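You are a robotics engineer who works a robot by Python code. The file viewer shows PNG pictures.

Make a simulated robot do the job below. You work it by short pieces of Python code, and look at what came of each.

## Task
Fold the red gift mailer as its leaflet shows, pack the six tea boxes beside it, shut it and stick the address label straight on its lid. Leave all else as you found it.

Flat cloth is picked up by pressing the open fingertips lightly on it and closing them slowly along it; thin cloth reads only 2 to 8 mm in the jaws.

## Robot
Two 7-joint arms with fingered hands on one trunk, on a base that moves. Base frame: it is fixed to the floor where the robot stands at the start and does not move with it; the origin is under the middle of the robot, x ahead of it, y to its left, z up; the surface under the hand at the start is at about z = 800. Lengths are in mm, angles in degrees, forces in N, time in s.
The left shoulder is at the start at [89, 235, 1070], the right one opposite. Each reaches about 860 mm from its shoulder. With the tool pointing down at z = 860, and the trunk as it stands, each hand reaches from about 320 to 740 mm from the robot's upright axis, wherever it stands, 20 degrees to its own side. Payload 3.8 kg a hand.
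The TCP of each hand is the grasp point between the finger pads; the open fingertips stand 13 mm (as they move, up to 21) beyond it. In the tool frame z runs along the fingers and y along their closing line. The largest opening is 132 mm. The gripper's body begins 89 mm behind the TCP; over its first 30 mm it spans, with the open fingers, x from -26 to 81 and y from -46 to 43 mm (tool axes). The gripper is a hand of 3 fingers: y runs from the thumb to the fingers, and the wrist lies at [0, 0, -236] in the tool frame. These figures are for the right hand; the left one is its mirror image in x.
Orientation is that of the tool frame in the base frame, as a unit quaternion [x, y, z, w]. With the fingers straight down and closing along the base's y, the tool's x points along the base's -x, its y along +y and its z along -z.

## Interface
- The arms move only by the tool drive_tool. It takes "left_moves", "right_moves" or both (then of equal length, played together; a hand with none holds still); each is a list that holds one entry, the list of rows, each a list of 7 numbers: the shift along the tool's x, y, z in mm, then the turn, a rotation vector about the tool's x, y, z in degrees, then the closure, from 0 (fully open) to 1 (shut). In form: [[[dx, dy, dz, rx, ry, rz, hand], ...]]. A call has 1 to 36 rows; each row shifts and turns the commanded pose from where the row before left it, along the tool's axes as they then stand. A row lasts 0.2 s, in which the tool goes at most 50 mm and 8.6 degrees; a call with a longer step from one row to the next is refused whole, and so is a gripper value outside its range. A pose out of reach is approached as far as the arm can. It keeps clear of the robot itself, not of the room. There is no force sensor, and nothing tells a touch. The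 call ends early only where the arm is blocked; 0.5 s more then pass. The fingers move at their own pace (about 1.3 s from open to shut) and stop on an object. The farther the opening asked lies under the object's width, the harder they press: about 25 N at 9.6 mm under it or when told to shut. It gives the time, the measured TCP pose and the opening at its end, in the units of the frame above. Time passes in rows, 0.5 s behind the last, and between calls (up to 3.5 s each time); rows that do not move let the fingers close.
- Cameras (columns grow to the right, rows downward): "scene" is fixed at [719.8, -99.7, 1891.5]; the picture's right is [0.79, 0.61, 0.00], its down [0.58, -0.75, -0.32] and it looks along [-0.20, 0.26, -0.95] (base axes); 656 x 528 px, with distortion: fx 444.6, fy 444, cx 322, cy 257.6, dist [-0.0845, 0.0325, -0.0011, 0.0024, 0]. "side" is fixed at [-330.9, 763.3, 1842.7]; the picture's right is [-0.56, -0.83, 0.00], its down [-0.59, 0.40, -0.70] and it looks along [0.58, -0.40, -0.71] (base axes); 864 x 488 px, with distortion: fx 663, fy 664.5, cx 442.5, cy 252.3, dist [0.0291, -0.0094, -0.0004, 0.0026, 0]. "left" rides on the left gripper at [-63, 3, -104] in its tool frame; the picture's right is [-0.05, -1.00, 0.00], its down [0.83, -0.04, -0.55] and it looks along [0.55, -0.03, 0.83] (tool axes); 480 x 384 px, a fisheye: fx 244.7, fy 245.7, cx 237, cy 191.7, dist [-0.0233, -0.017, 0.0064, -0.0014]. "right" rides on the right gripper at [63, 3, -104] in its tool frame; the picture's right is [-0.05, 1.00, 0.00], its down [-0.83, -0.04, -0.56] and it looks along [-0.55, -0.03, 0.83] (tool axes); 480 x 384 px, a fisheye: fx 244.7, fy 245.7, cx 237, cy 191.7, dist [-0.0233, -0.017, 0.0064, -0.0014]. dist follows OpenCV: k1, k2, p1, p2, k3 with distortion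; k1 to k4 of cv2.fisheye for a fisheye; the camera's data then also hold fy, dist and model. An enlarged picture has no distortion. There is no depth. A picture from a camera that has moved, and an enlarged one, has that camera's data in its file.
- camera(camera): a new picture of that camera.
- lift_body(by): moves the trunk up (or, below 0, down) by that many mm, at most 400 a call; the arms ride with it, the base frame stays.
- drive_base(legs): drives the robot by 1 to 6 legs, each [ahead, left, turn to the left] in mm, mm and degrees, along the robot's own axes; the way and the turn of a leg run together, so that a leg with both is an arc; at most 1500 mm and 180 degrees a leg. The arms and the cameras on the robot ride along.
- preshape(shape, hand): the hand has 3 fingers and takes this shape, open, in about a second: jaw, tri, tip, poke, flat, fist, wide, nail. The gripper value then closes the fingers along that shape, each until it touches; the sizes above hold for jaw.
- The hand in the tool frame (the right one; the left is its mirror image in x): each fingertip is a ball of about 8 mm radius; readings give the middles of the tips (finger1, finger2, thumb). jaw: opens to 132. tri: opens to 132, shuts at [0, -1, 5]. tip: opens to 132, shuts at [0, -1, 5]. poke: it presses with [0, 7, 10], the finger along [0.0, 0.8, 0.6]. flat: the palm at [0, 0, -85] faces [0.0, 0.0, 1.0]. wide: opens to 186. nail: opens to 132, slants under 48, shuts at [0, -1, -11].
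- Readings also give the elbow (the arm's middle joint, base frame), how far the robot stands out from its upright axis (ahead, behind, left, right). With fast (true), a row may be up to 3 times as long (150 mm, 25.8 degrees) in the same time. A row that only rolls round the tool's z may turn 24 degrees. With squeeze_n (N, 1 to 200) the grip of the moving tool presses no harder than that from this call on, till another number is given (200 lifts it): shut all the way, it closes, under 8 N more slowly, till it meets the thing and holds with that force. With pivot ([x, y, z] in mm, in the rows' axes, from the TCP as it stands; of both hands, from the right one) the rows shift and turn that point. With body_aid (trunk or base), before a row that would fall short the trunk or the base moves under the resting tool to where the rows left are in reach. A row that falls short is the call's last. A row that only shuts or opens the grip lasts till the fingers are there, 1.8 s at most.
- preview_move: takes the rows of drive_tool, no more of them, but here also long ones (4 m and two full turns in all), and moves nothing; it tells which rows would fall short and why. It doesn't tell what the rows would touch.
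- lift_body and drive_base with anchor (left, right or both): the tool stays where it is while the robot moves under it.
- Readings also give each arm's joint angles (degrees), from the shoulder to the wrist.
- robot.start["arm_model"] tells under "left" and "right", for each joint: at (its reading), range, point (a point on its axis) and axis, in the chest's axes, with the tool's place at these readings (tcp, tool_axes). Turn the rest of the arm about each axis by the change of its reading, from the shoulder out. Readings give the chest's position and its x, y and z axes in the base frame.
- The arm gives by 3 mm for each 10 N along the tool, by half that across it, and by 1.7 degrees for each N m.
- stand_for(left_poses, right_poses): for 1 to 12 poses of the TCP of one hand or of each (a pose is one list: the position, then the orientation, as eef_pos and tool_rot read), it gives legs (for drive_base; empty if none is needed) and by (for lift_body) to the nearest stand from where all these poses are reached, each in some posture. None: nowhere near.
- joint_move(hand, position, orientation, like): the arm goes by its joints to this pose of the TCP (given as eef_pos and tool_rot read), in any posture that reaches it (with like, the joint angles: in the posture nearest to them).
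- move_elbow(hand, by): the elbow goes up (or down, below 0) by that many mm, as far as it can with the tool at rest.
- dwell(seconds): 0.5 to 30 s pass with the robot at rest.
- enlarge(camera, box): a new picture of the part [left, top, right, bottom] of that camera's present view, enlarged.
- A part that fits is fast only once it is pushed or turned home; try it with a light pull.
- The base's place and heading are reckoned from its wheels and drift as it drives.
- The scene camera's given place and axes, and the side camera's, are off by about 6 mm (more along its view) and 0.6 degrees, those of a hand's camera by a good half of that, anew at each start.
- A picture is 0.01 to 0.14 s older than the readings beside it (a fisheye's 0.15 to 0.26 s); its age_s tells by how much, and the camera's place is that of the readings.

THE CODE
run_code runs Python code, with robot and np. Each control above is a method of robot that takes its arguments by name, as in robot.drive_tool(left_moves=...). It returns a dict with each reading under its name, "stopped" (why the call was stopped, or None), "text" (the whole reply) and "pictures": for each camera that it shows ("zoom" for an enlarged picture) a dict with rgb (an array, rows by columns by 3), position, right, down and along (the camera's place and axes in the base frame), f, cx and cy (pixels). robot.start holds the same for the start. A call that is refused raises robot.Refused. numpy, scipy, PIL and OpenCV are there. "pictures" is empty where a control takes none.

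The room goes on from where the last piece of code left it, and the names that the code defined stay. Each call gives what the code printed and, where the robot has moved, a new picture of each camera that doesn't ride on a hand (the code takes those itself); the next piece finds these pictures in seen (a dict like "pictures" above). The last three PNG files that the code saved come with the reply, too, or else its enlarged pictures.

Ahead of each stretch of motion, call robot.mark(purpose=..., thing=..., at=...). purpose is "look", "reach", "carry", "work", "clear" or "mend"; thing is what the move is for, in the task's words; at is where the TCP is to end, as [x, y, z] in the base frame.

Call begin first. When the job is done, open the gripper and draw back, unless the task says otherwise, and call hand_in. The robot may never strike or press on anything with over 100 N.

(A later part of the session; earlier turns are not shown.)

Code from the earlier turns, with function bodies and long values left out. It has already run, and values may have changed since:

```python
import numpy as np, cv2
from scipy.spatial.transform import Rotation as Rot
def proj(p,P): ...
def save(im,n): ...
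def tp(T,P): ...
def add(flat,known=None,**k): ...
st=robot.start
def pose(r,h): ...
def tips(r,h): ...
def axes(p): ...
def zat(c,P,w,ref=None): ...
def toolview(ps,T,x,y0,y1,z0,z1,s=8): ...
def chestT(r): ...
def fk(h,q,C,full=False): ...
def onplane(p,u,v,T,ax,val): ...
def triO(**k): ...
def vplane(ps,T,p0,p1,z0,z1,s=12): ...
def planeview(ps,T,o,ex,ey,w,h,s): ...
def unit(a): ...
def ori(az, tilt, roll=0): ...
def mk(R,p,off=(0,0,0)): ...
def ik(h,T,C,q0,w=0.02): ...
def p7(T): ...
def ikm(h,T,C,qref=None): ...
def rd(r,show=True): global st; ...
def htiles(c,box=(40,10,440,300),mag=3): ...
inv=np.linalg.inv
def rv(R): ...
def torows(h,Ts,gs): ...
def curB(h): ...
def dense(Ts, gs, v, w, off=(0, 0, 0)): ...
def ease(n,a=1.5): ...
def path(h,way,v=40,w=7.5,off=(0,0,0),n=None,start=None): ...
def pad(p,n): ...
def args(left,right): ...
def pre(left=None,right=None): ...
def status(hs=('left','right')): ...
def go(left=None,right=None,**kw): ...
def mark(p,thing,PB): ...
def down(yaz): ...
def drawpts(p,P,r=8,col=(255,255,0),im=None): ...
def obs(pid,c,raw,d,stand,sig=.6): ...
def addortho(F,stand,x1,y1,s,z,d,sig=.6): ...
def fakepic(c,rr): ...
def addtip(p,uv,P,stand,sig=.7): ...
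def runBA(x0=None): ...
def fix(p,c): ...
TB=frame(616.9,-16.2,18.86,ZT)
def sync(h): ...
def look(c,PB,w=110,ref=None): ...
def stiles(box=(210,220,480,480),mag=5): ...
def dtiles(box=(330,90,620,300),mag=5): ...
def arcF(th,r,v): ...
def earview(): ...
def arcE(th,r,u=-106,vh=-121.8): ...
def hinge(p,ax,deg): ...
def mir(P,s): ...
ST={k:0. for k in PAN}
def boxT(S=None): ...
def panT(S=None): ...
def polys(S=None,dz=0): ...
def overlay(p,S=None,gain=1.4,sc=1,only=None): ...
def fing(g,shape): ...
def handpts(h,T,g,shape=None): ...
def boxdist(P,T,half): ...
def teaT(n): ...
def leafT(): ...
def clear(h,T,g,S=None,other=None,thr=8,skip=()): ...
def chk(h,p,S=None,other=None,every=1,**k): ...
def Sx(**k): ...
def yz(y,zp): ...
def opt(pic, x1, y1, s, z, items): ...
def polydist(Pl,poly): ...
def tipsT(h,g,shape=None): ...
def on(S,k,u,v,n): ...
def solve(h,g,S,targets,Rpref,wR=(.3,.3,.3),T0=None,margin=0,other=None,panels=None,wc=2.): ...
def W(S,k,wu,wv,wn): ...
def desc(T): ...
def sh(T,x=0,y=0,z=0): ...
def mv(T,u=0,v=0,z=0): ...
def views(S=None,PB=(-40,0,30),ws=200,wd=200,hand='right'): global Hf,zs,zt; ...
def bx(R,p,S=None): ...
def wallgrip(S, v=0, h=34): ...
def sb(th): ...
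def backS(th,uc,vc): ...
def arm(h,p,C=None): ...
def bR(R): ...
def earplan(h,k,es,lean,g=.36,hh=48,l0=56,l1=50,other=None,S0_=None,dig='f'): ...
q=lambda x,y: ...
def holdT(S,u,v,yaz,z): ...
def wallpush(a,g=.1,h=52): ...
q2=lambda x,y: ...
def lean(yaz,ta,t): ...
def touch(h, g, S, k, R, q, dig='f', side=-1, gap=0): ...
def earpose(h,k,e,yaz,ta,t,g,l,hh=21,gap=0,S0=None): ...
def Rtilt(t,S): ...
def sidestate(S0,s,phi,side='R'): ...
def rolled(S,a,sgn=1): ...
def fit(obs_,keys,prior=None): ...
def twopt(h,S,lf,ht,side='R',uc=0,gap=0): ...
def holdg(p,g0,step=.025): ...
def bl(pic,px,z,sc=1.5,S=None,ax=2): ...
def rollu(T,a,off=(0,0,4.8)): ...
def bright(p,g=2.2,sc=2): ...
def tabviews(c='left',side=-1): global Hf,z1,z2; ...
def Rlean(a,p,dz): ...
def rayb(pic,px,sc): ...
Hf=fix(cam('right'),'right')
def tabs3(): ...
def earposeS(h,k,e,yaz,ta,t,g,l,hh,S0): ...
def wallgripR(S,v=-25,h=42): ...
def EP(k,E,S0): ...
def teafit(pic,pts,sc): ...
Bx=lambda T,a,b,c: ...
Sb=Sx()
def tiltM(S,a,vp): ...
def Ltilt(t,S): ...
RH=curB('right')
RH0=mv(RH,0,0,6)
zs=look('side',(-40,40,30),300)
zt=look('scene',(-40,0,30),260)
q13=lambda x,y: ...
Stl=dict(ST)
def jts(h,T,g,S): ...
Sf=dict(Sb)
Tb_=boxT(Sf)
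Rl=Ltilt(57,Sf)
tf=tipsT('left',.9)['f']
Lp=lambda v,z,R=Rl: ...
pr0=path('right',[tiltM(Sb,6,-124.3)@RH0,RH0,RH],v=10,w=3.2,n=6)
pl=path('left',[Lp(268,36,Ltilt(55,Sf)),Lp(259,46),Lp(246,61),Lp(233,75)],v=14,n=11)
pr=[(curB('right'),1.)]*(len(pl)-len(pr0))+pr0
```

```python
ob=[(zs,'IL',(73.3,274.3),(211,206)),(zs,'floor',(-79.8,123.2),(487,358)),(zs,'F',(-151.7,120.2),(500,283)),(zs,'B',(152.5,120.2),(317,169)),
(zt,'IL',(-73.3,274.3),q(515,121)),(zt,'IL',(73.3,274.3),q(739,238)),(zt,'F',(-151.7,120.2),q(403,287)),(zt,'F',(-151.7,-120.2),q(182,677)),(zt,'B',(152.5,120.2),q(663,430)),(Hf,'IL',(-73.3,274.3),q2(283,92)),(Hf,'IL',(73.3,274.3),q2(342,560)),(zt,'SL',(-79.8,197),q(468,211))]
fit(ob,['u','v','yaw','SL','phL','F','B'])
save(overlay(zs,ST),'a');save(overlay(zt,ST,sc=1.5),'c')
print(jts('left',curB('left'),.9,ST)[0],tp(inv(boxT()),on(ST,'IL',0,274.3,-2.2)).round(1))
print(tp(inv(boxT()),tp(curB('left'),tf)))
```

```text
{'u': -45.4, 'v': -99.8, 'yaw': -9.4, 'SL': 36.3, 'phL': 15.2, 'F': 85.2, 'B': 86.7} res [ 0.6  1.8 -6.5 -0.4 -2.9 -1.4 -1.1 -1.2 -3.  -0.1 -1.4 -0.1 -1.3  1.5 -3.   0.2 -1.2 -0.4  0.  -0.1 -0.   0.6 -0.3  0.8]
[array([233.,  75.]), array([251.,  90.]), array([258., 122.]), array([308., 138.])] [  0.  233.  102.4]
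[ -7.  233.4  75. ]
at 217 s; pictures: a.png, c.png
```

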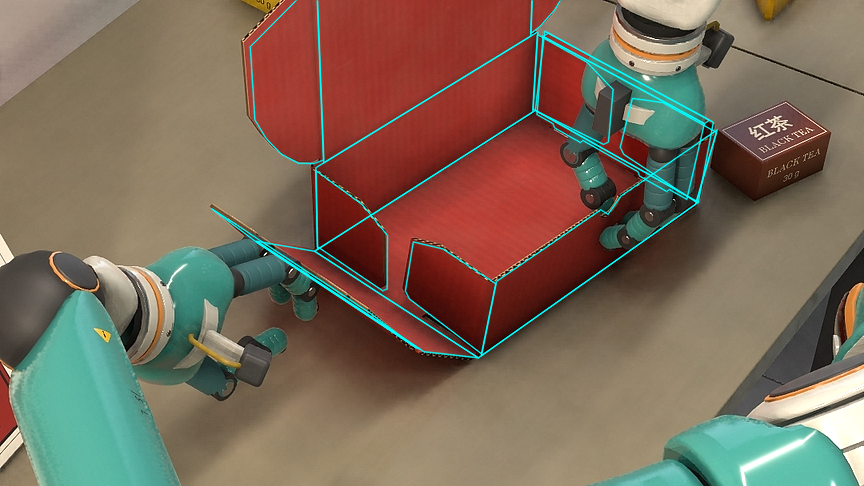

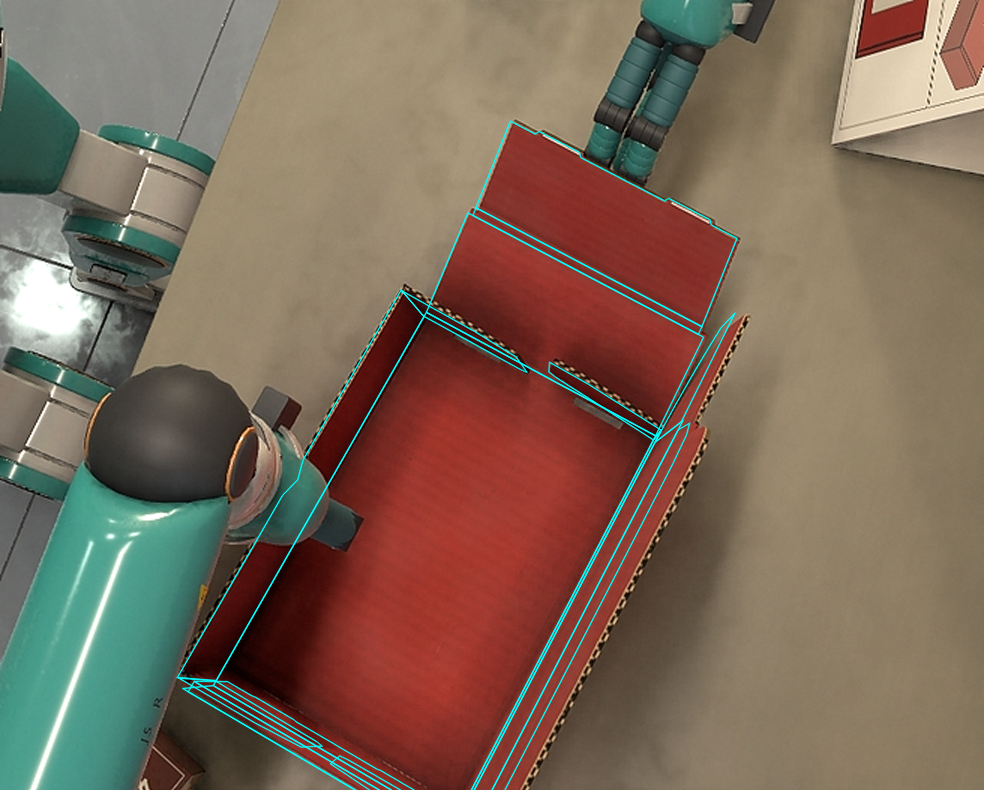

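```python
Tl=pose(st,'left')
for nm,px in (('tip',(422,302)),('dip',(335,299)),('pip',(220,372))):
    print(nm,onplane(Hf,*q2(*px),Tl,0,-22).round(1),onplane(Hf,*q2(*px),Tl,0,-12).round(1))
print(fing(.9,'jaw'))
sv=dict(ST)
fit(ob,['u','v','yaw','SL','phL','F','B','rx','ry','z']);Sfree=dict(ST);ST.update(sv)
z1=look('side',on(ST,'floor',-40,150,40),120);save(overlay(z1,Sfree,gain=1.8),'a')
z2=look('left',on(ST,'IL',0,260,0),240);save(bright(z2,2.4,2),'b')
```

```text
tip [-22.   11.2 -14.8] [-12.   13.3   6.7]
dip [-22.   29.5 -14.3] [-12.   36.    7.3]
pip [-22.   43.  -42.9] [-12.   52.7 -28.1]
(array([15.1,  5. ]), array([ 18.1, -17.6]), array([ 41.4, -41. ]), array([ 27., -92.]))
{'u': -46.1, 'v': -99.4, 'yaw': -9.4, 'SL': 36.3, 'phL': 15.0, 'F': 85.3, 'B': 86.4, 'rx': 0.4, 'ry': 0.4, 'z': -0.4} res [ 0.6  2.4 -6.2  0.1 -2.8 -1.4 -1.2 -0.4 -2.9 -0.2 -1.4  0.2 -1.4  1.6 -2.9  0.2 -1.1  0.1 -0.7  0.3  1.   0.3 -0.6  0.5]
at 217 s; pictures: a.png, b.png
```

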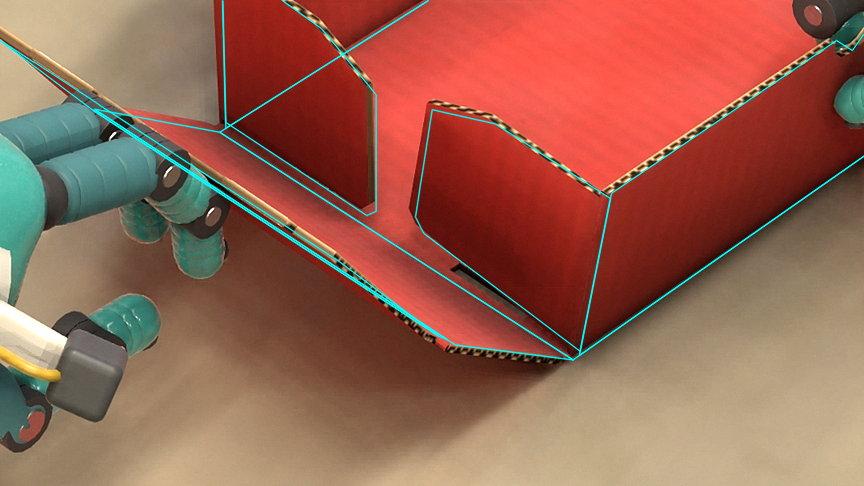

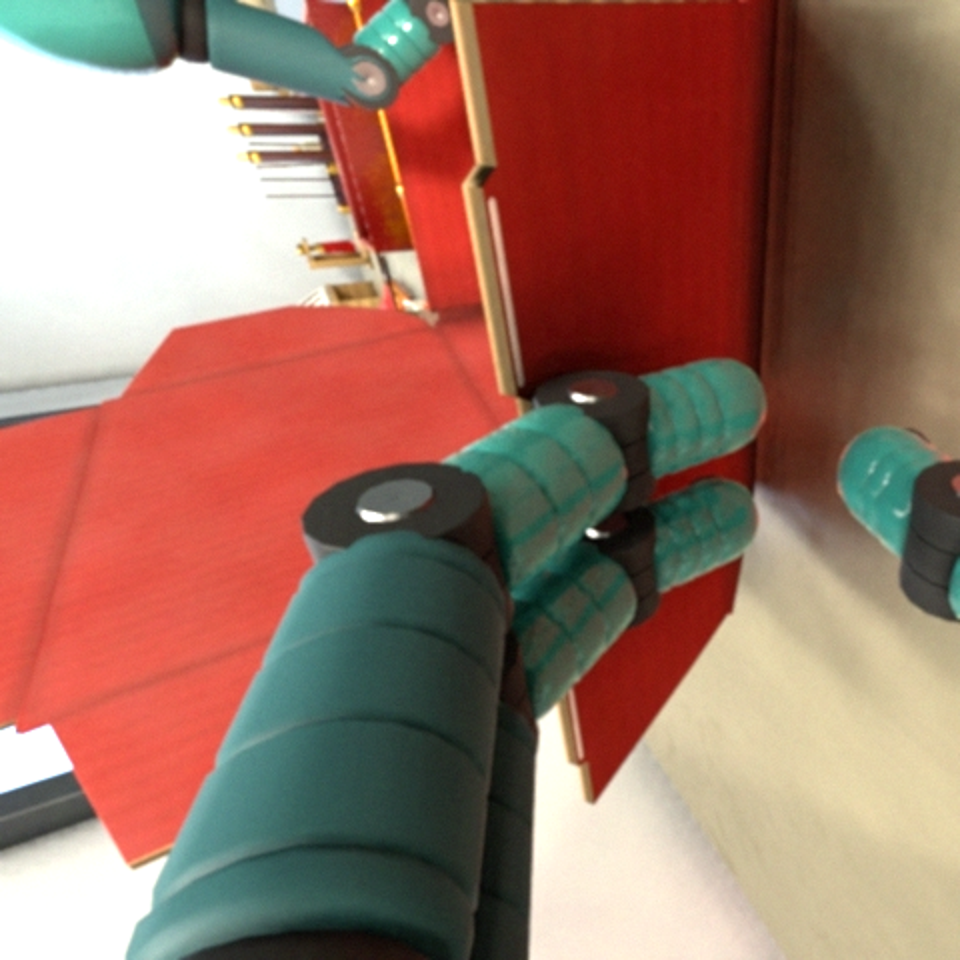

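```python
ST.update(u=-45.3,v=-98.8,yaw=-9.2,F=85.3,B=85.5)
S0L=dict(ST)
way=[];Ss=[]
for s,ph,g in [(48,30,.8),(60,40,.68)]:
    S=sidestate(S0L,s,ph,'L');T,n,pp=touch('left',g,S,'IL',Ltilt(57,S0L),(0,253));way.append((T,g));Ss.append(sidestate(S0L,s+10,ph-20,'L'))
S=sidestate(S0L,68,58,'L');way.append(twopt('left',S,50,64,'L',gap=8));Ss.append(sidestate(S0L,87,17,'L'))
for ph,lf,ht,gap in [(35,44,52,13),(55,48,54,7),(80,50,55,2),(100,51,50,0),(120,53,40,0),(140,56,28,0),(160,60,17,0)]:
    S=sidestate(S0L,89,ph,'L');way.append(twopt('left',S,lf,ht,'L',gap=gap));Ss.append(S)
for (T,g),S in zip(way,Ss):
    print(desc(T),round(g,2),jts('left',T,g,S0L)[0][0],jts('left',T,g,S0L)[1][0],clear('left',T,g,S,thr=7))
for a in arm('left',way): print(a)
```

```text
tcp [-11. 110.  93.] tilt 57 toward -99 yaz -99 0.8 [196. 107.] [219.  71.] {'IL:f1tip': 3.6, 'IL:f1d': 5.9, 'IL:f2tip': 3.6, 'IL:f2d': 5.9}
tcp [-16.  82. 100.] tilt 57 toward -99 yaz -99 0.68 [163. 121.] [195.  71.] {'IL:f1tip': 2.8, 'IL:f1d': 6.9, 'IL:f2tip': 2.8, 'IL:f2d': 6.9}
tcp [-21.  50.  90.] tilt 63 toward -99 yaz -99 0.55 [129. 121.] [164.  52.] {'IL:f1tip': 2.0, 'IL:f2tip': 2.0}
tcp [-24.  31.  90.] tilt 60 toward -99 yaz -99 0.51 [106. 122.] [147.  51.] {'IL:f1tip': -0.2, 'IL:f1d': 5.2, 'IL:f2tip': -0.2, 'IL:f2d': 5.2}
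tcp [-26.  18.  89.] tilt 50 toward -99 yaz -99 0.51 [ 89. 115.] [141.  54.] {'SL:thtip': 6.8, 'IL:f1tip': -0.2, 'IL:f1d': 5.1, 'IL:f2tip': -0.2, 'IL:f2d': 5.1}
tcp [-28.   8.  81.] tilt 35 toward -99 yaz -99 0.55 [73. 98.] [136.  55.] {'eBL:thtip': 4.7, 'SL:thtip': 1.9, 'SL:thd': 5.2, 'IL:f1tip': -0.2, 'IL:f1d': 4.9, 'IL:f2tip': -0.2, 'IL:f2d': 4.9}
tcp [-29.   3.  70.] tilt 24 toward -99 yaz -99 0.58 [68. 80.] [134.  50.] {'eBL:thtip': 3.1, 'eBL:thd': 5.0, 'SL:thtip': -0.1, 'SL:thd': 2.4, 'IL:f1tip': -0.2, 'IL:f1d': 4.6, 'IL:f2tip': -0.2, 'IL:f2d': 4.6}
tcp [-29.   2.  56.] tilt 17 toward -99 yaz -99 0.61 [68. 60.] [134.  40.] {'eBL:thtip': 2.4, 'eBL:thd': 3.9, 'SL:thtip': -0.1, 'SL:thd': 1.8, 'IL:f1tip': -0.1, 'IL:f1d': 3.9, 'IL:f2tip': -0.1, 'IL:f2d': 3.9}
tcp [-28.   5.  40.] tilt 12 toward -99 yaz -99 0.67 [74. 40.] [134.  28.] {'eFL:thtip': 6.5, 'eBL:thtip': 1.6, 'eBL:thd': 2.8, 'eBL:thm': 6.8, 'SL:thtip': -0.0, 'SL:thd': 1.4, 'SL:thm': 5.4, 'IL:f1tip': -0.1, 'IL:f1d': 2.9, 'IL:f2tip': -0.1, 'IL:f2d': 2.9}
tcp [-28.  11.  25.] tilt 7 toward -99 yaz -99 0.78 [88. 22.] [134.  17.] {'eFL:thtip': 6.0, 'eBL:thtip': 0.8, 'eBL:thd': 1.8, 'eBL:thm': 4.7, 'SL:thtip': -0.0, 'SL:thd': 1.0, 'SL:thm': 3.7, 'IL:f1tip': -0.0, 'IL:f1d': 1.7, 'IL:f1m': 6.7, 'IL:f2tip': -0.0, 'IL:f2d': 1.7, 'IL:f2m': 6.7}
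(array([ 77.,  70., -43.,  95., -49.,  67., 113.]), array([-225.,  476.,  200.]), np.float64(0.0))
(array([ 80.,  68., -44.,  98., -51.,  65., 117.]), array([-214.,  467.,  200.]), np.float64(0.0))
(array([ 77.,  64., -44.,  98., -50.,  60., 115.]), array([-211.,  456.,  175.]), np.float64(0.0))
(array([ 80.,  62., -47., 100., -54.,  59., 120.]), array([-199.,  446.,  182.]), np.float64(0.0))
(array([ 89.,  62., -52., 102., -63.,  61., 131.]), array([-180.,  431.,  209.]), np.float64(0.0))
(array([ 99.,  58., -60., 103., -73.,  68., 144.]), array([-153.,  399.,  241.]), np.float64(0.0))
(array([105.,  54., -65., 102., -79.,  74., 151.]), array([-137.,  370.,  258.]), np.float64(0.0))
(array([108.,  50., -68., 100., -83.,  78., 154.]), array([-128.,  349.,  265.]), np.float64(0.0))
(array([110.,  48., -71.,  99., -85.,  80., 156.]), array([-123.,  334.,  266.]), np.float64(0.0))
(array([110.,  46., -74.,  98., -87.,  82., 158.]), array([-119.,  323.,  266.]), np.float64(0.0))
at 217 s; pictures: none, as the robot has not moved
```

```python
pl=path('left',way[:7],v=24,w=6.5)
print(len(pl))
mark('work','left side wall and inner flap of the mailer',pl[-1][0])
go(pl)
ST.update(Ss[6])
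views(PB=(-40,-40,50),ws=200,wd=220,hand='left')
```

```text
13
t 220.2
left tcp [-30.8   4.5  69.6] err [-2.   1.5 -0.6] rot [-0.3  0.2  0.2] w 56.6 
   tips [[-48.3, -27.9, 79.7], [-24.6, -32.5, 79.9], [-25.5, 37.7, 49.8]] tool [[-12.2, 35.8, 5.4], [11.9, 36.6, 5.5], [0.1, -38.8, 4.0]] 
   q [106.  54. -66. 102. -78.  73. 151.] elbow [-137.  374.  261.]
right tcp [-129.1  -97.9   46.8] err [-0.9  0.6  5.9] rot [ 0.  -0.4  0.1] w 0.1 
   tips [[-138.1, -108.4, 42.2], [-133.5, -85.1, 41.6], [-121.6, -98.6, 44.2]] tool [[11.6, 7.7, 4.1], [-12.1, 6.4, 4.9], [-0.4, -7.3, 3.0]] 
   q [117.  61. -80. 130.  92. -83. -77.] elbow [-150. -396.  319.]
at 220 s; pictures: scene, side, a.png, b.png, c.png
```

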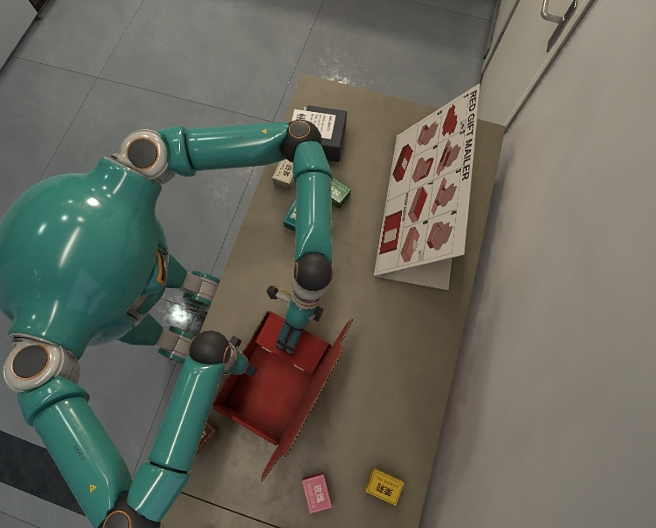

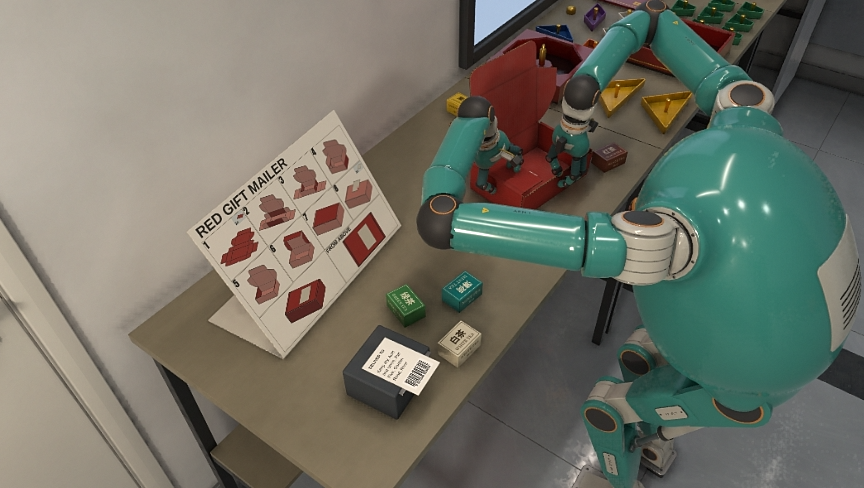

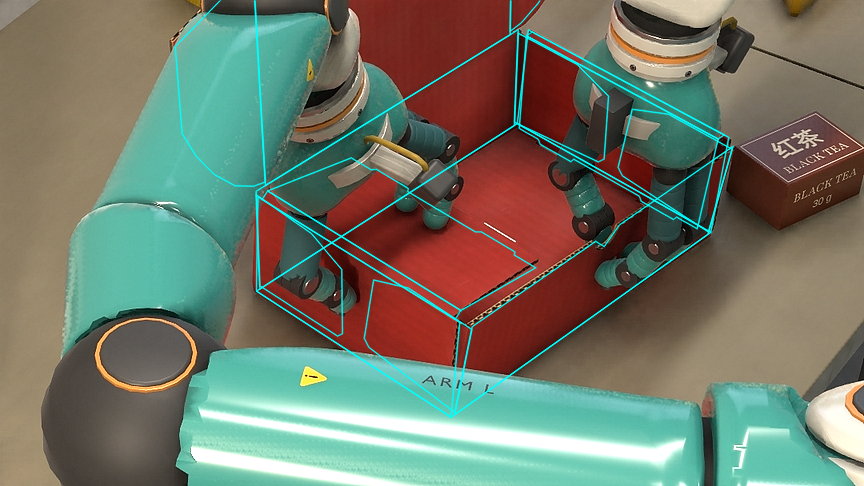

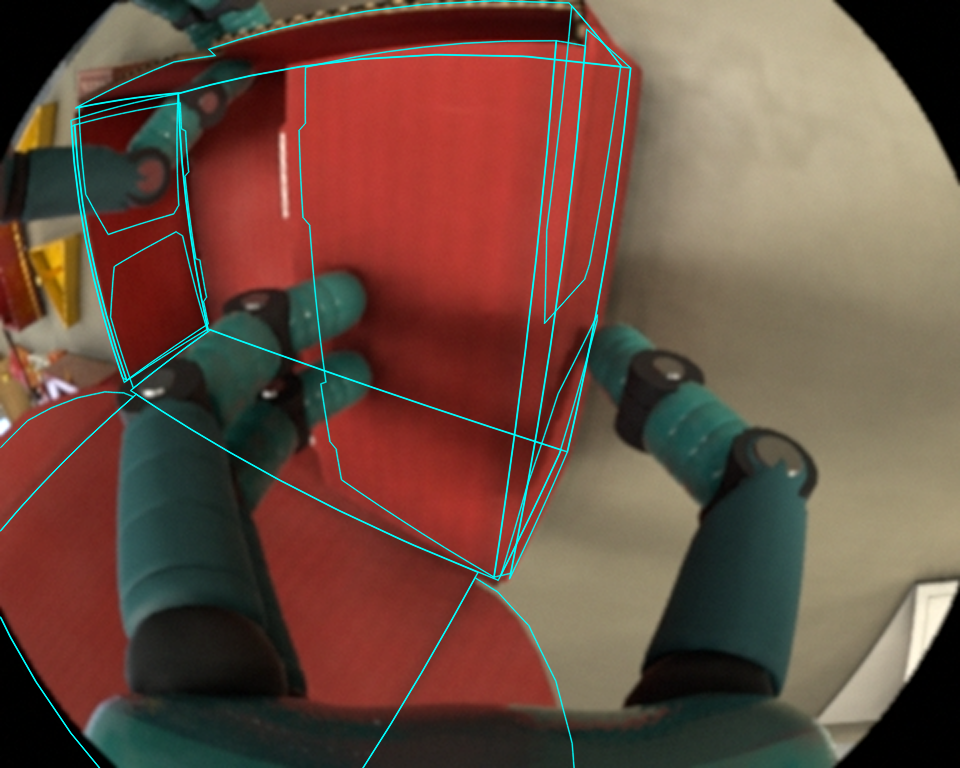

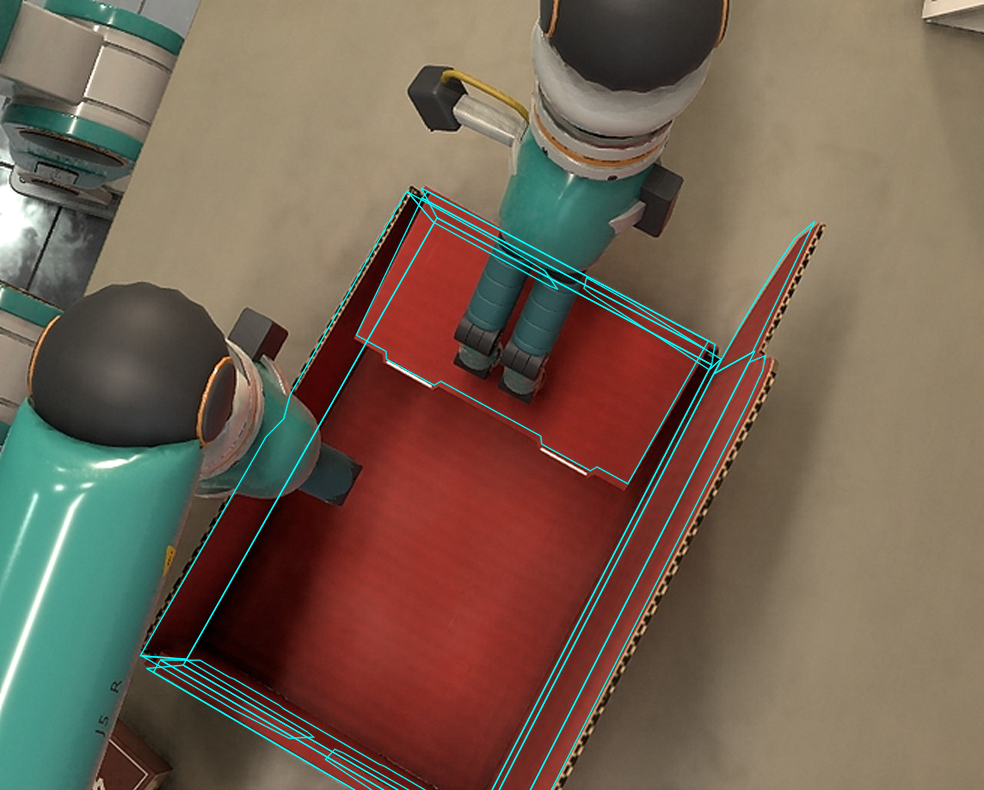

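```python
ST.update(v=-98.3)
S1=dict(ST)
def rollv(T,a,off=(0,0,4.8)):
    c=tp(T,off);R=Rot.from_rotvec(boxT()[:3,1]*np.radians(a)).as_matrix()@T[:3,:3];return mk(R,c,off)
way2=[];Ss2=[]
for ph,lf,ht,a in [(120,53,40,0),(140,56,28,-3),(160,60,17,-7)]:
    S=sidestate(S1,89.5,ph,'L');T,g=twopt('left',S,lf,ht,'L');way2.append((rollv(T,a),g));Ss2.append(S)
Sd=sidestate(S1,90,180,'L')
TpL=rollv(mk(Ltilt(9,S1),tp(boxT(S1),[0,120.1,13.5]),[0,-.5,4.8]),-10)
way2.append((TpL,.93));Ss2.append(Sd)
for (T,g),S in zip(way2,Ss2):
    print(desc(T),round(g,2),clear('left',T,g,S,thr=4))
for a in arm('left',way2): print(a)
# right hand: ridge press pose
RpR=mk(Rtilt(38,S1),tp(boxT(S1),[52,119,84]),[0,0,3])
print(desc(RpR),clear('right',RpR,1.,Sd,other=(TpL,.93),thr=15))
Ra=mv(RH0,z=4);Rb=mk(Rot.from_rotvec([0,0,np.radians(-12)]).as_matrix()@RH0[:3,:3],RH0[:3,3]+[4,0,62])
Rw=Bx(RpR,0,-35,22)
Rc=mk(bR(ori(125,18)),tp(boxT(S1),[-30,15,125]))
pr=path('right',[(Ra,.8),(Rb,.8),(Rc,.9),(Rw,1.)],v=32,w=8)
print(len(pr));chk('right',pr,Sd,other=[(TpL,.93)],thr=12)
for a in arm('right',pr[::3]+[(RpR,1)]): print(a)
```

```text
tcp [-29.   2.  55.] tilt 17 toward -99 yaz -99 0.61 {'eBL:thtip': 2.2, 'eBL:thd': 3.7, 'SL:thtip': -0.1, 'SL:thd': 1.8, 'IL:f1tip': -0.1, 'IL:f1d': 3.9, 'IL:f2tip': -0.1, 'IL:f2d': 3.9}
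tcp [-29.   5.  40.] tilt 12 toward -85 yaz -100 0.67 {'eBL:thtip': 1.2, 'eBL:thd': 2.6, 'SL:thtip': -0.0, 'SL:thd': 1.4, 'IL:f1tip': -0.5, 'IL:f1d': 2.5, 'IL:f2tip': 0.3, 'IL:f2d': 3.3}
tcp [-28.  11.  25.] tilt 10 toward -53 yaz -100 0.78 {'eBL:thtip': 0.5, 'eBL:thd': 1.9, 'SL:thtip': -0.0, 'SL:thd': 1.0, 'SL:thm': 3.7, 'IL:f1tip': -0.6, 'IL:f1d': 1.1, 'IL:f2tip': 0.5, 'IL:f2d': 2.2}
tcp [-27.  21.  19.] tilt 13 toward -52 yaz -101 0.93 {'eFL:f1d': 3.1, 'eFL:f1m': 2.4, 'eBL:thtip': -0.4, 'eBL:thd': 1.2, 'SL:thtip': -0.9, 'SL:thd': 0.5, 'IL:f1tip': 0.4, 'IL:f1d': -1.0, 'IL:f1m': -1.6, 'IL:f2tip': 0.4, 'IL:f2d': -1.0, 'IL:f2m': -1.6}
(array([110.,  50., -70., 100., -82.,  77., 154.]), array([-127.,  347.,  271.]), np.float64(0.0))
(array([111.,  49., -73., 102., -87.,  78., 158.]), array([-124.,  338.,  273.]), np.float64(0.0))
(array([112.,  48., -76., 106., -94.,  79., 163.]), array([-122.,  333.,  274.]), np.float64(0.0))
(array([109.,  51., -76., 110., -98.,  75., 164.]), array([-130.,  354.,  268.]), np.float64(0.0))
tcp [25.  9. 87.] tilt 38 toward 81 yaz 81 {'lid:palm': 14.7, 'lid:wrist': 5.0, 'lid:box': -10.6, 'tuck:wrist': 7.0, 'tuck:box': 6.5, 'eBL:f1tip': 9.4, 'eBL:f1d': 14.0, 'eBL:f2tip': 9.8, 'eBL:f2d': 14.2, 'eBL:thtip': 3.4, 'eBL:thd': 8.7, 'SL:f1tip': 5.9, 'SL:f1d': 10.5, 'SL:f2tip': 5.9, 'SL:f2d': 10.5, 'SL:thtip': 2.2, 'SL:thd': 7.3, 'TL:f1tip': 4.2, 'TL:f1d': 8.3, 'TL:f2tip': 4.2, 'TL:f2d': 8.3, 'TL:thtip': -4.1, 'TL:thd': 1.0, 'IL:f1tip': 8.9, 'IL:f1d': 11.7, 'IL:f2tip': 8.9, 'IL:f2d': 11.7, 'IL:thtip': -4.3, 'IL:thd': 0.9, 'dL:f2tip': 15.0}
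17
0 {'F:f1tip': 0.6, 'F:f1d': 0.9, 'F:f1m': 1.5, 'F:f2tip': 1.1, 'F:f2d': 1.4, 'F:f2m': 2.0, 'F:thtip': 5.5, 'F:thd': 6.1, 'F:thm': 7.7}
1 {'F:f1tip': 8.2, 'F:f1d': 8.5, 'F:f1m': 9.0, 'F:f2tip': 8.7, 'F:f2d': 9.0, 'F:f2m': 9.5}
2 {'F:f1tip': 7.0, 'F:f1d': 7.6, 'F:f2tip': 7.2, 'F:f2d': 9.2}
14 {'lid:box': 7.1, 'tuck:box': 3.9}
15 {'lid:wrist': 10.8, 'lid:box': -4.4, 'tuck:wrist': 10.4, 'tuck:box': -5.0}
16 {'lid:wrist': 7.4, 'lid:box': -8.3, 'tuck:wrist': 7.3, 'tuck:box': -8.3}
(array([116.,  61., -80., 129.,  92., -83., -78.]), array([-149., -393.,  315.]), np.float64(0.0))
(array([123.,  62., -76., 127., 102., -88., -70.]), array([-157., -393.,  350.]), np.float64(0.0))
(array([124.,  63., -76., 119., 108., -87., -57.]), array([-161., -397.,  354.]), np.float64(0.0))
(array([120.,  66., -75., 111., 115., -81., -49.]), array([-166., -411.,  341.]), np.float64(0.0))
(array([116.,  67., -74., 106., 116., -70., -39.]), array([-170., -422.,  325.]), np.float64(0.0))
(array([112.,  66., -75., 104., 111., -54., -25.]), array([-166., -422.,  306.]), np.float64(0.0))
(array([112.,  59., -77., 100., 106., -49., -20.]), array([-147., -394.,  293.]), np.float64(0.0))
at 220 s; pictures: none, as the robot has not moved
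```

```python
RpR=mk(bR(ori(72,38)),tp(boxT(S1),[50,117.5,84]),[0,0,2])
print(desc(RpR),{k:v for k,v in clear('right',RpR,1.,Sd,other=(TpL,.93),thr=18).items() if k[:3] in('lid','tuc','oth','dL:')})
Rw=Bx(RpR,-4,-30,24)
Rc=mk(bR(ori(118,18)),tp(boxT(S1),[-35,10,125]))
pr=path('right',[(Ra,.8),(Rb,.8),(Rc,.9),(Rw,1.)],v=36,w=8)
pl=path('left',way2,v=12,w=4,n=9);pl=pl+[(TpL,1.)]*3
print(len(pl),len(pr))
pr=[(curB('right'),1.)]*3+pr
chk('right',pr[5:],Sd,other=[(TpL,.93)],thr=9)
pre(pad(pl,len(pr)),pr)
```

```text
tcp [22.  9. 87.] tilt 38 toward 63 yaz 63 {'lid:f2tip': 16.8, 'lid:f2d': 16.9, 'dL:f2tip': 14.8, 'dL:f2d': 15.9, 'other:f1p': 16.1, 'other:cam': 10.8}
12 18
0 {'F:f1tip': 7.2}
every row is in reach
left fingertips at the last pose, as now bent (base frame): [[579.0, -42.0, 819.0], [602.0, -38.0, 823.0], [580.0, 33.0, 810.0]]
right fingertips at the last pose, as now bent (base frame): [[624.0, -23.0, 914.0], [647.0, -26.0, 912.0], [634.0, -36.0, 906.0]]
at 220 s; pictures: scene, side
```

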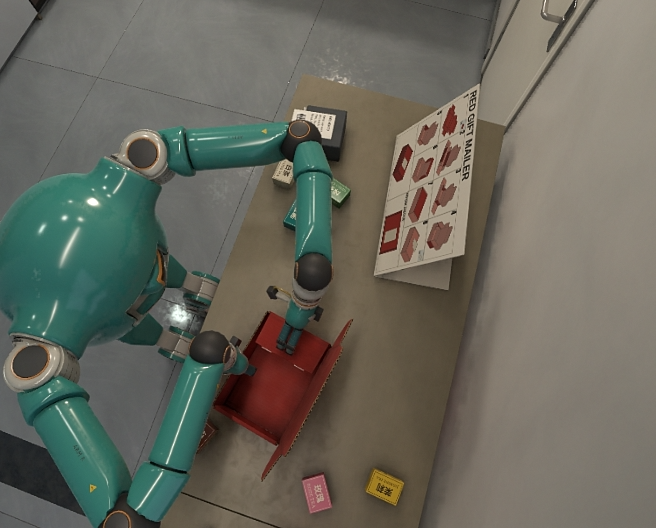

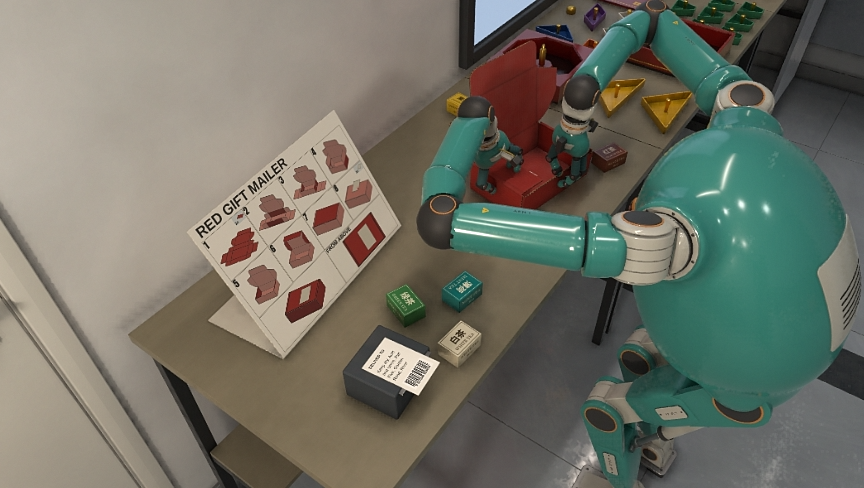

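```python
TpL=rollv(mk(Ltilt(11,S1),tp(boxT(S1),[-2,119.6,14]),[0,-.5,4.8]),-9)
way2[-1]=(TpL,.93)
pl=path('left',way2,v=12,w=4,n=9);pl=pl+[(TpL,1.)]*3
pr=[(curB('right'),1.)]*6+path('right',[(Ra,.8),(Rb,.8),(Rc,.9),(Rw,1.)],v=40,w=8.3)
print(len(pl),len(pr))
mark('work','left inner flap of the mailer',TpL)
go(pl,pr,squeeze_n=45)
ST.update(Sd)
views(PB=(-40,-20,40),ws=180,wd=200,hand='right')
```

```text
12 24
t 225.5
left tcp [-28.5  21.9  17.7] err [ 0.4  1.3 -2. ] rot [ 0.2  0.2 -0. ] w 14.7 
   tips [[-41.7, 12.4, 14.9], [-18.0, 8.7, 19.1], [-26.6, 30.9, 15.3]] tool [[-11.8, 11.1, 3.1], [12.5, 11.0, 2.6], [0.0, -9.5, 0.7]] 
   q [109.  52. -76. 109. -96.  72. 162.] elbow [-131.  358.  269.]
right tcp [ 12.2 -21.  110.9] err [-1.4 -0.6  0.3] rot [ 0.3 -0.1  0.2] w 0.1 
   tips [[3.7, -12.5, 109.8], [24.5, -22.5, 108.9], [12.7, -19.6, 109.4]] tool [[11.4, 2.2, 3.2], [-11.7, 2.1, 4.2], [0.1, 0.2, 2.1]] 
   q [115.  68. -79. 115.  89. -47.  13.] elbow [-171. -427.  322.]
at 227 s; pictures: scene, side, a.png, b.png, c.png
```

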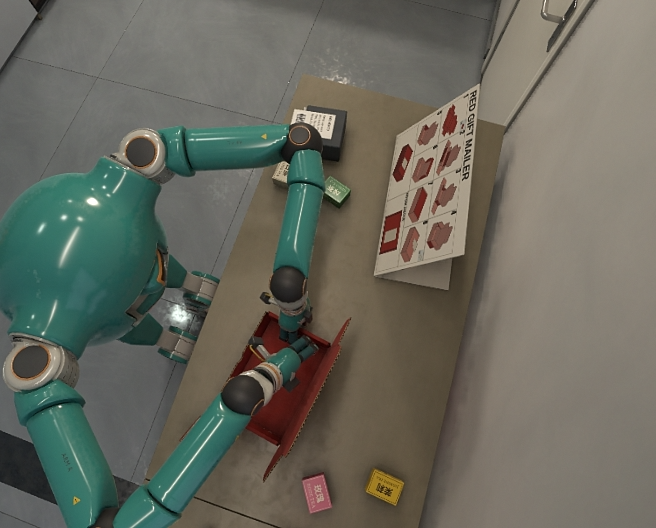

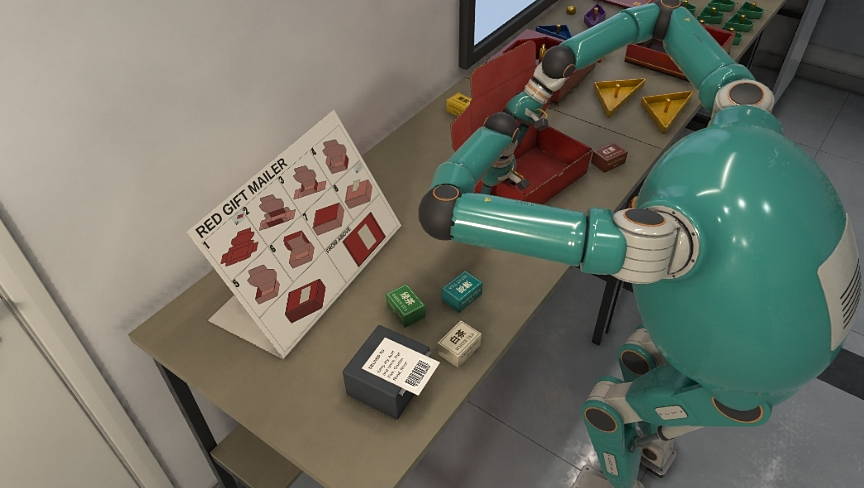

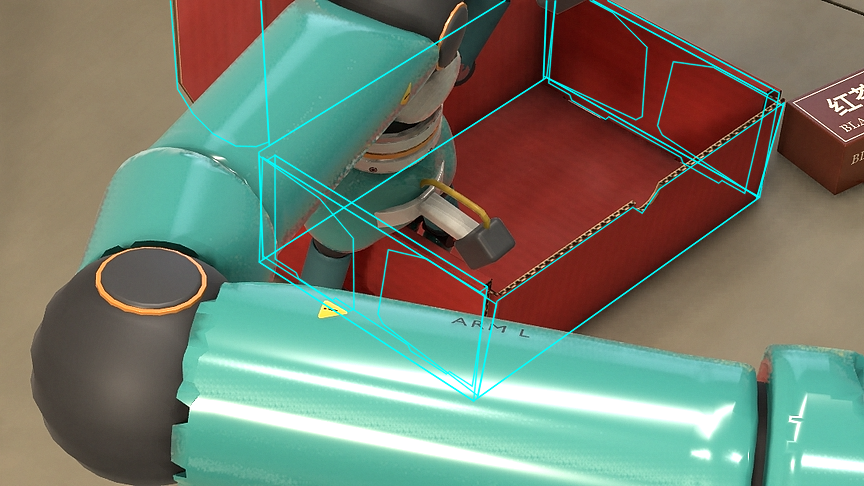

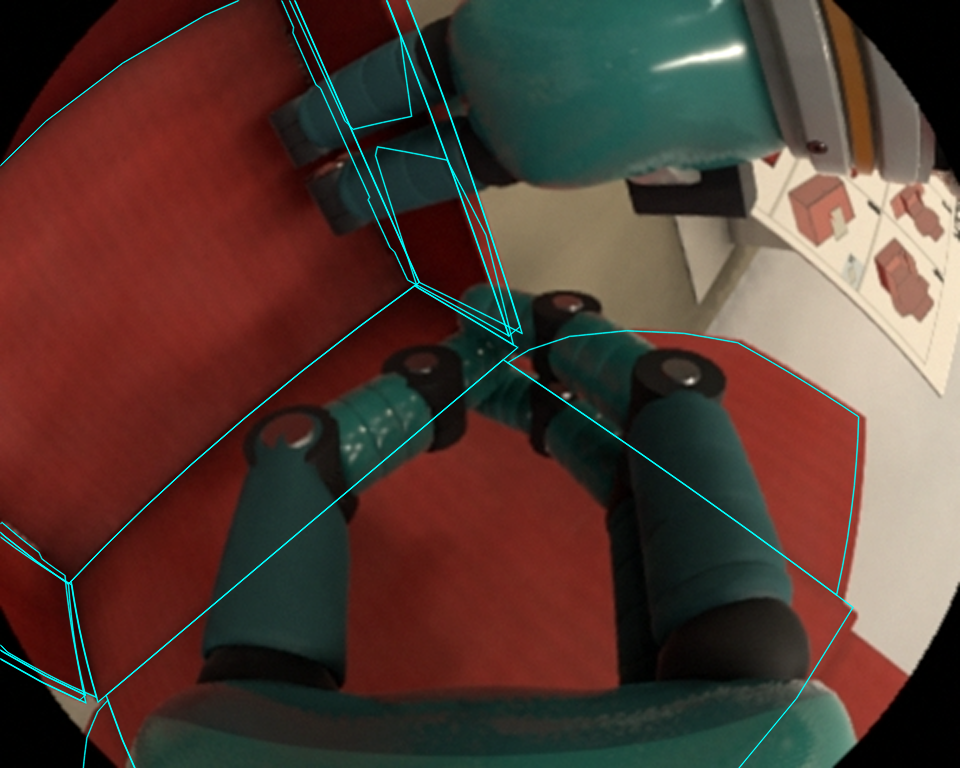

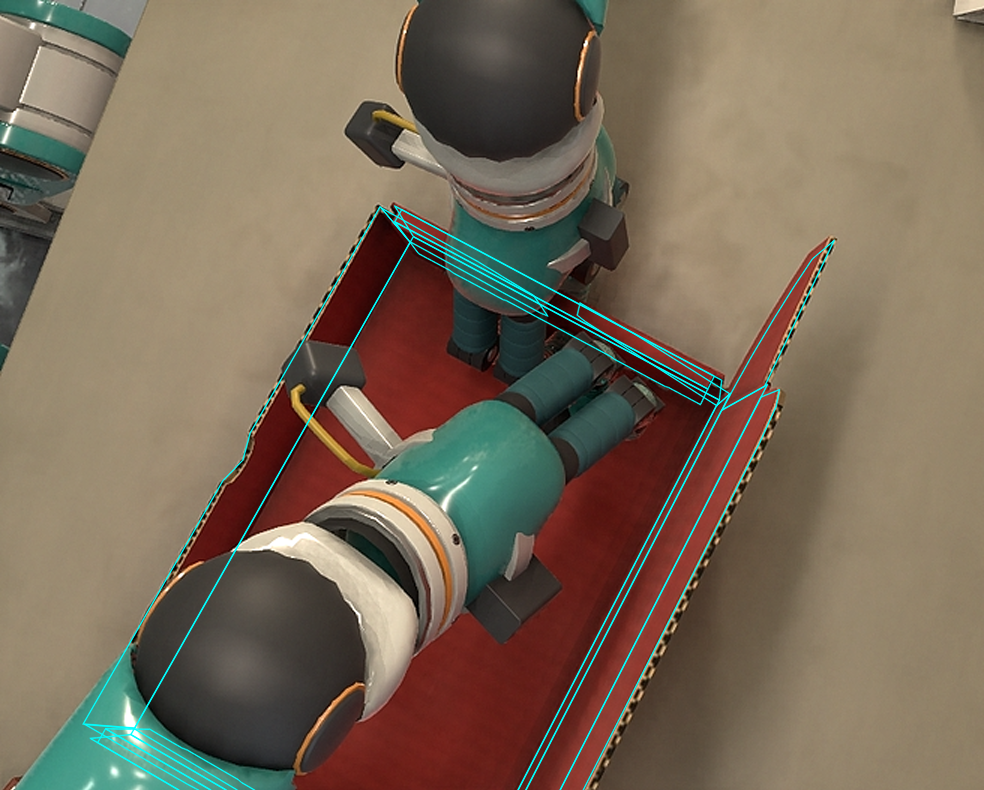

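```python
def tabsL():
    a=look('right',on(ST,'floor',42,116,2),60);b=look('right',on(ST,'floor',-42,116,2),60);c=look('left',on(ST,'floor',-42,118,70),200)
    d=look('scene',on(ST,'floor',0,116,30),80)
    A=bright(a,3.2,1.3);B=bright(b,3.2,1.3)
    save(np.hstack([A,B]),'a');save(bright(c,2.2,1.8),'b');save(bright(d,2.6,1.5),'c');return a,b,c,d
za,zb,zc,zd=tabsL()
print(proj(za,tp(TB,on(ST,'floor',42,116,0)))*1.3,proj(zb,tp(TB,on(ST,'floor',-42,116,0)))*1.3)
```

```text
[324.7 324.2] [354.3 371.4]
at 231 s; pictures: a.png, b.png, c.png
```

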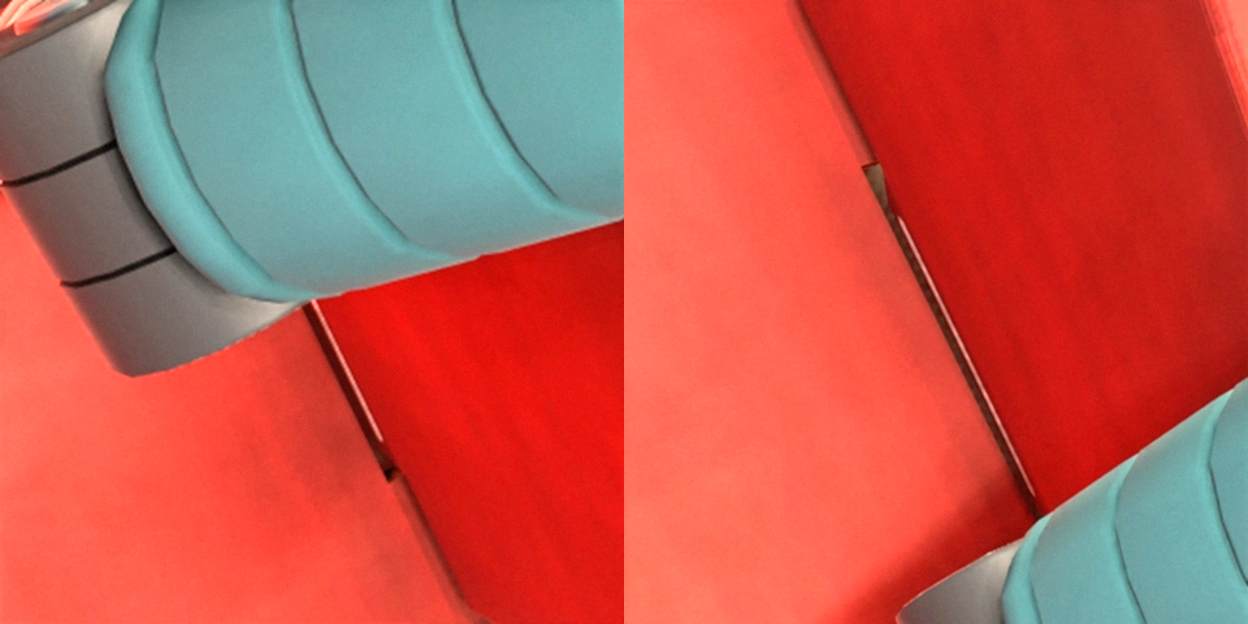

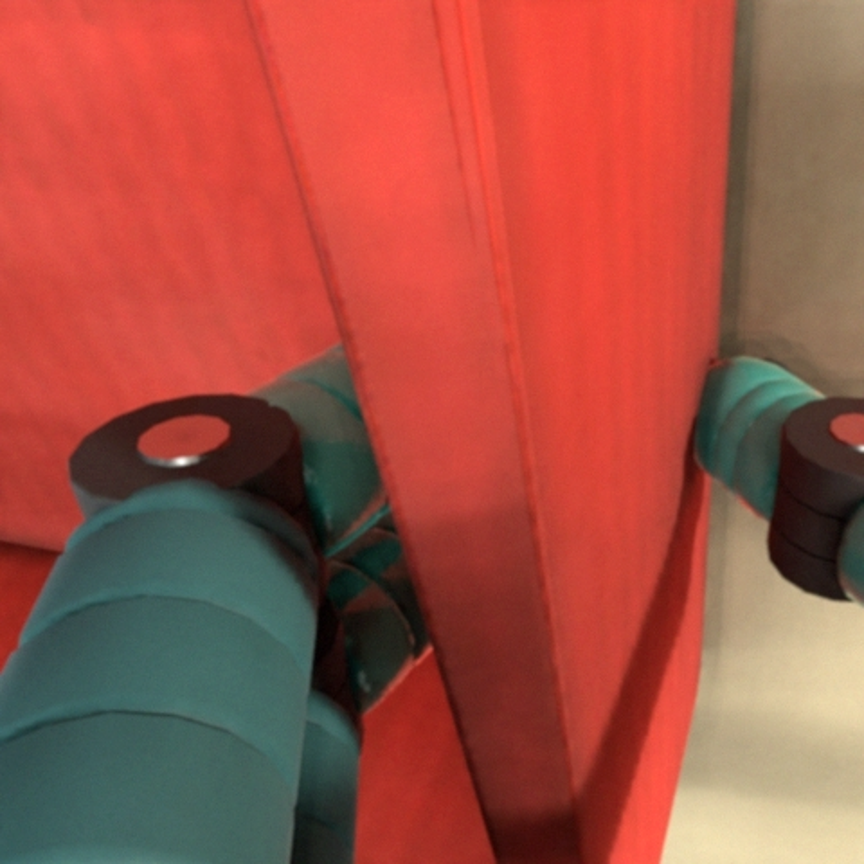

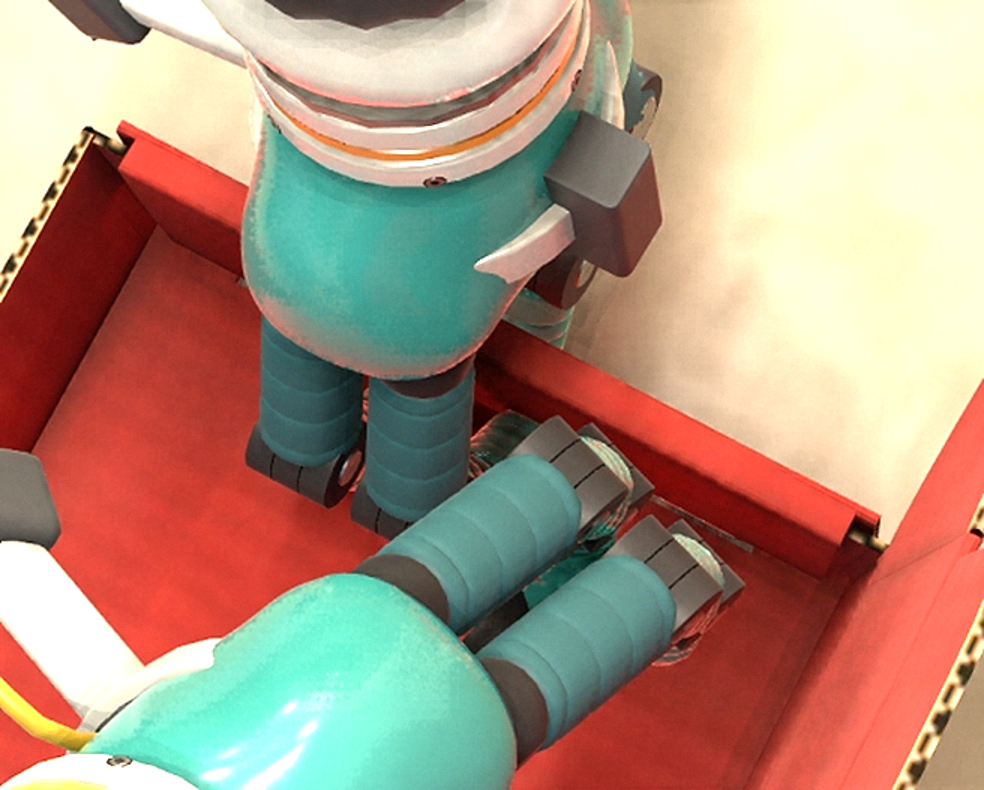

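```python
for nm,px in (('strip f out',(132,140)),('strip f in',(118,168)),('strip b out',(857,515)),('strip b in',(823,577)),('wall top f',(121,122)),('wall top b',(880,522)),('F top',(88,130))):
    print(nm,bl(zd,px,74))
print('slot end',bl(zd,(752,548),1.1),bl(zd,(655,500),1.1))
for pic,px in ((zb,(863-624,166)),(zb,(878-624,163)),(zb,(900-624,218)),(zb,(1030-624,490)),(za,(390,482)),(za,(381,440))):
    print(bl(pic,px,1.1,sc=1.3))
print(st['left_width'],st['left_fingertips'])
```

```text
strip f out [-77.4 121.7  74. ]
strip f in [-77.1 115.8  74. ]
strip b out [ 76.2 123.6  74. ]
strip b in [ 75.9 110.7  74. ]
wall top f [-81.  123.7  74. ]
wall top b [ 80.6 124.5  74. ]
F top [-85.8 119.5  74. ]
slot end [ 57.4 116.5   1.1] [ 36.  115.8   1.1]
[-59.4 113.9   1.1]
[-59.2 115.5   1.1]
[-55.1 115.1   1.1]
[-31.  115.    1.1]
[ 58.  114.6   1.1]
[ 53.9 115.6   1.1]
14.7 [[-11.8, 11.1, 3.1], [12.5, 11.0, 2.6], [0.0, -9.5, 0.7]]
at 231 s; pictures: none, as the robot has not moved
```

```python
RpR=mk(bR(ori(72,38)),tp(boxT(S1),[51,118.3,84]),[0,0,2])
P1=mv(RpR,z=-10)
pr=path('right',[Bx(RpR,0,-2,8),RpR],v=14,n=5)+[(mv(RpR,z=-4),1.),(mv(RpR,z=-8),1.),(P1,1.)]
chk('right',pr,Sd,thr=6,skip=('SL','TL','IL','eBL'))
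mark('work','left inner flap tabs into the floor slots',P1)
go(None,pr)
za,zb,zc,zd=tabsL()
```

```text
t 232.8
left tcp [-28.8  21.5  16.7] err [ 0.   0.8 -3. ] rot [ 0.2  0.2 -0. ] w 13.4 
   tips [[-42.0, 12.0, 13.9], [-18.4, 8.3, 18.1], [-27.4, 30.4, 13.2]] tool [[-11.8, 11.1, 3.1], [12.5, 11.0, 2.6], [-0.6, -9.5, 1.7]] 
   q [109.  53. -76. 109. -96.  72. 162.] elbow [-134.  360.  267.]
right tcp [21.5  9.  82.8] err [-1.9 -0.2  6.2] rot [ 0.5 -0.8  0.3] w 0.1 
   tips [[14.1, 19.7, 81.5], [35.6, 10.3, 82.8], [22.9, 10.4, 83.9]] tool [[11.4, 4.0, 4.8], [-12.0, 5.8, 4.8], [-0.7, 2.1, 0.3]] 
   q [115.  62. -82. 112.  84. -44.  17.] elbow [-152. -397.  306.]
at 233 s; pictures: scene, side, a.png, b.png, c.png
```

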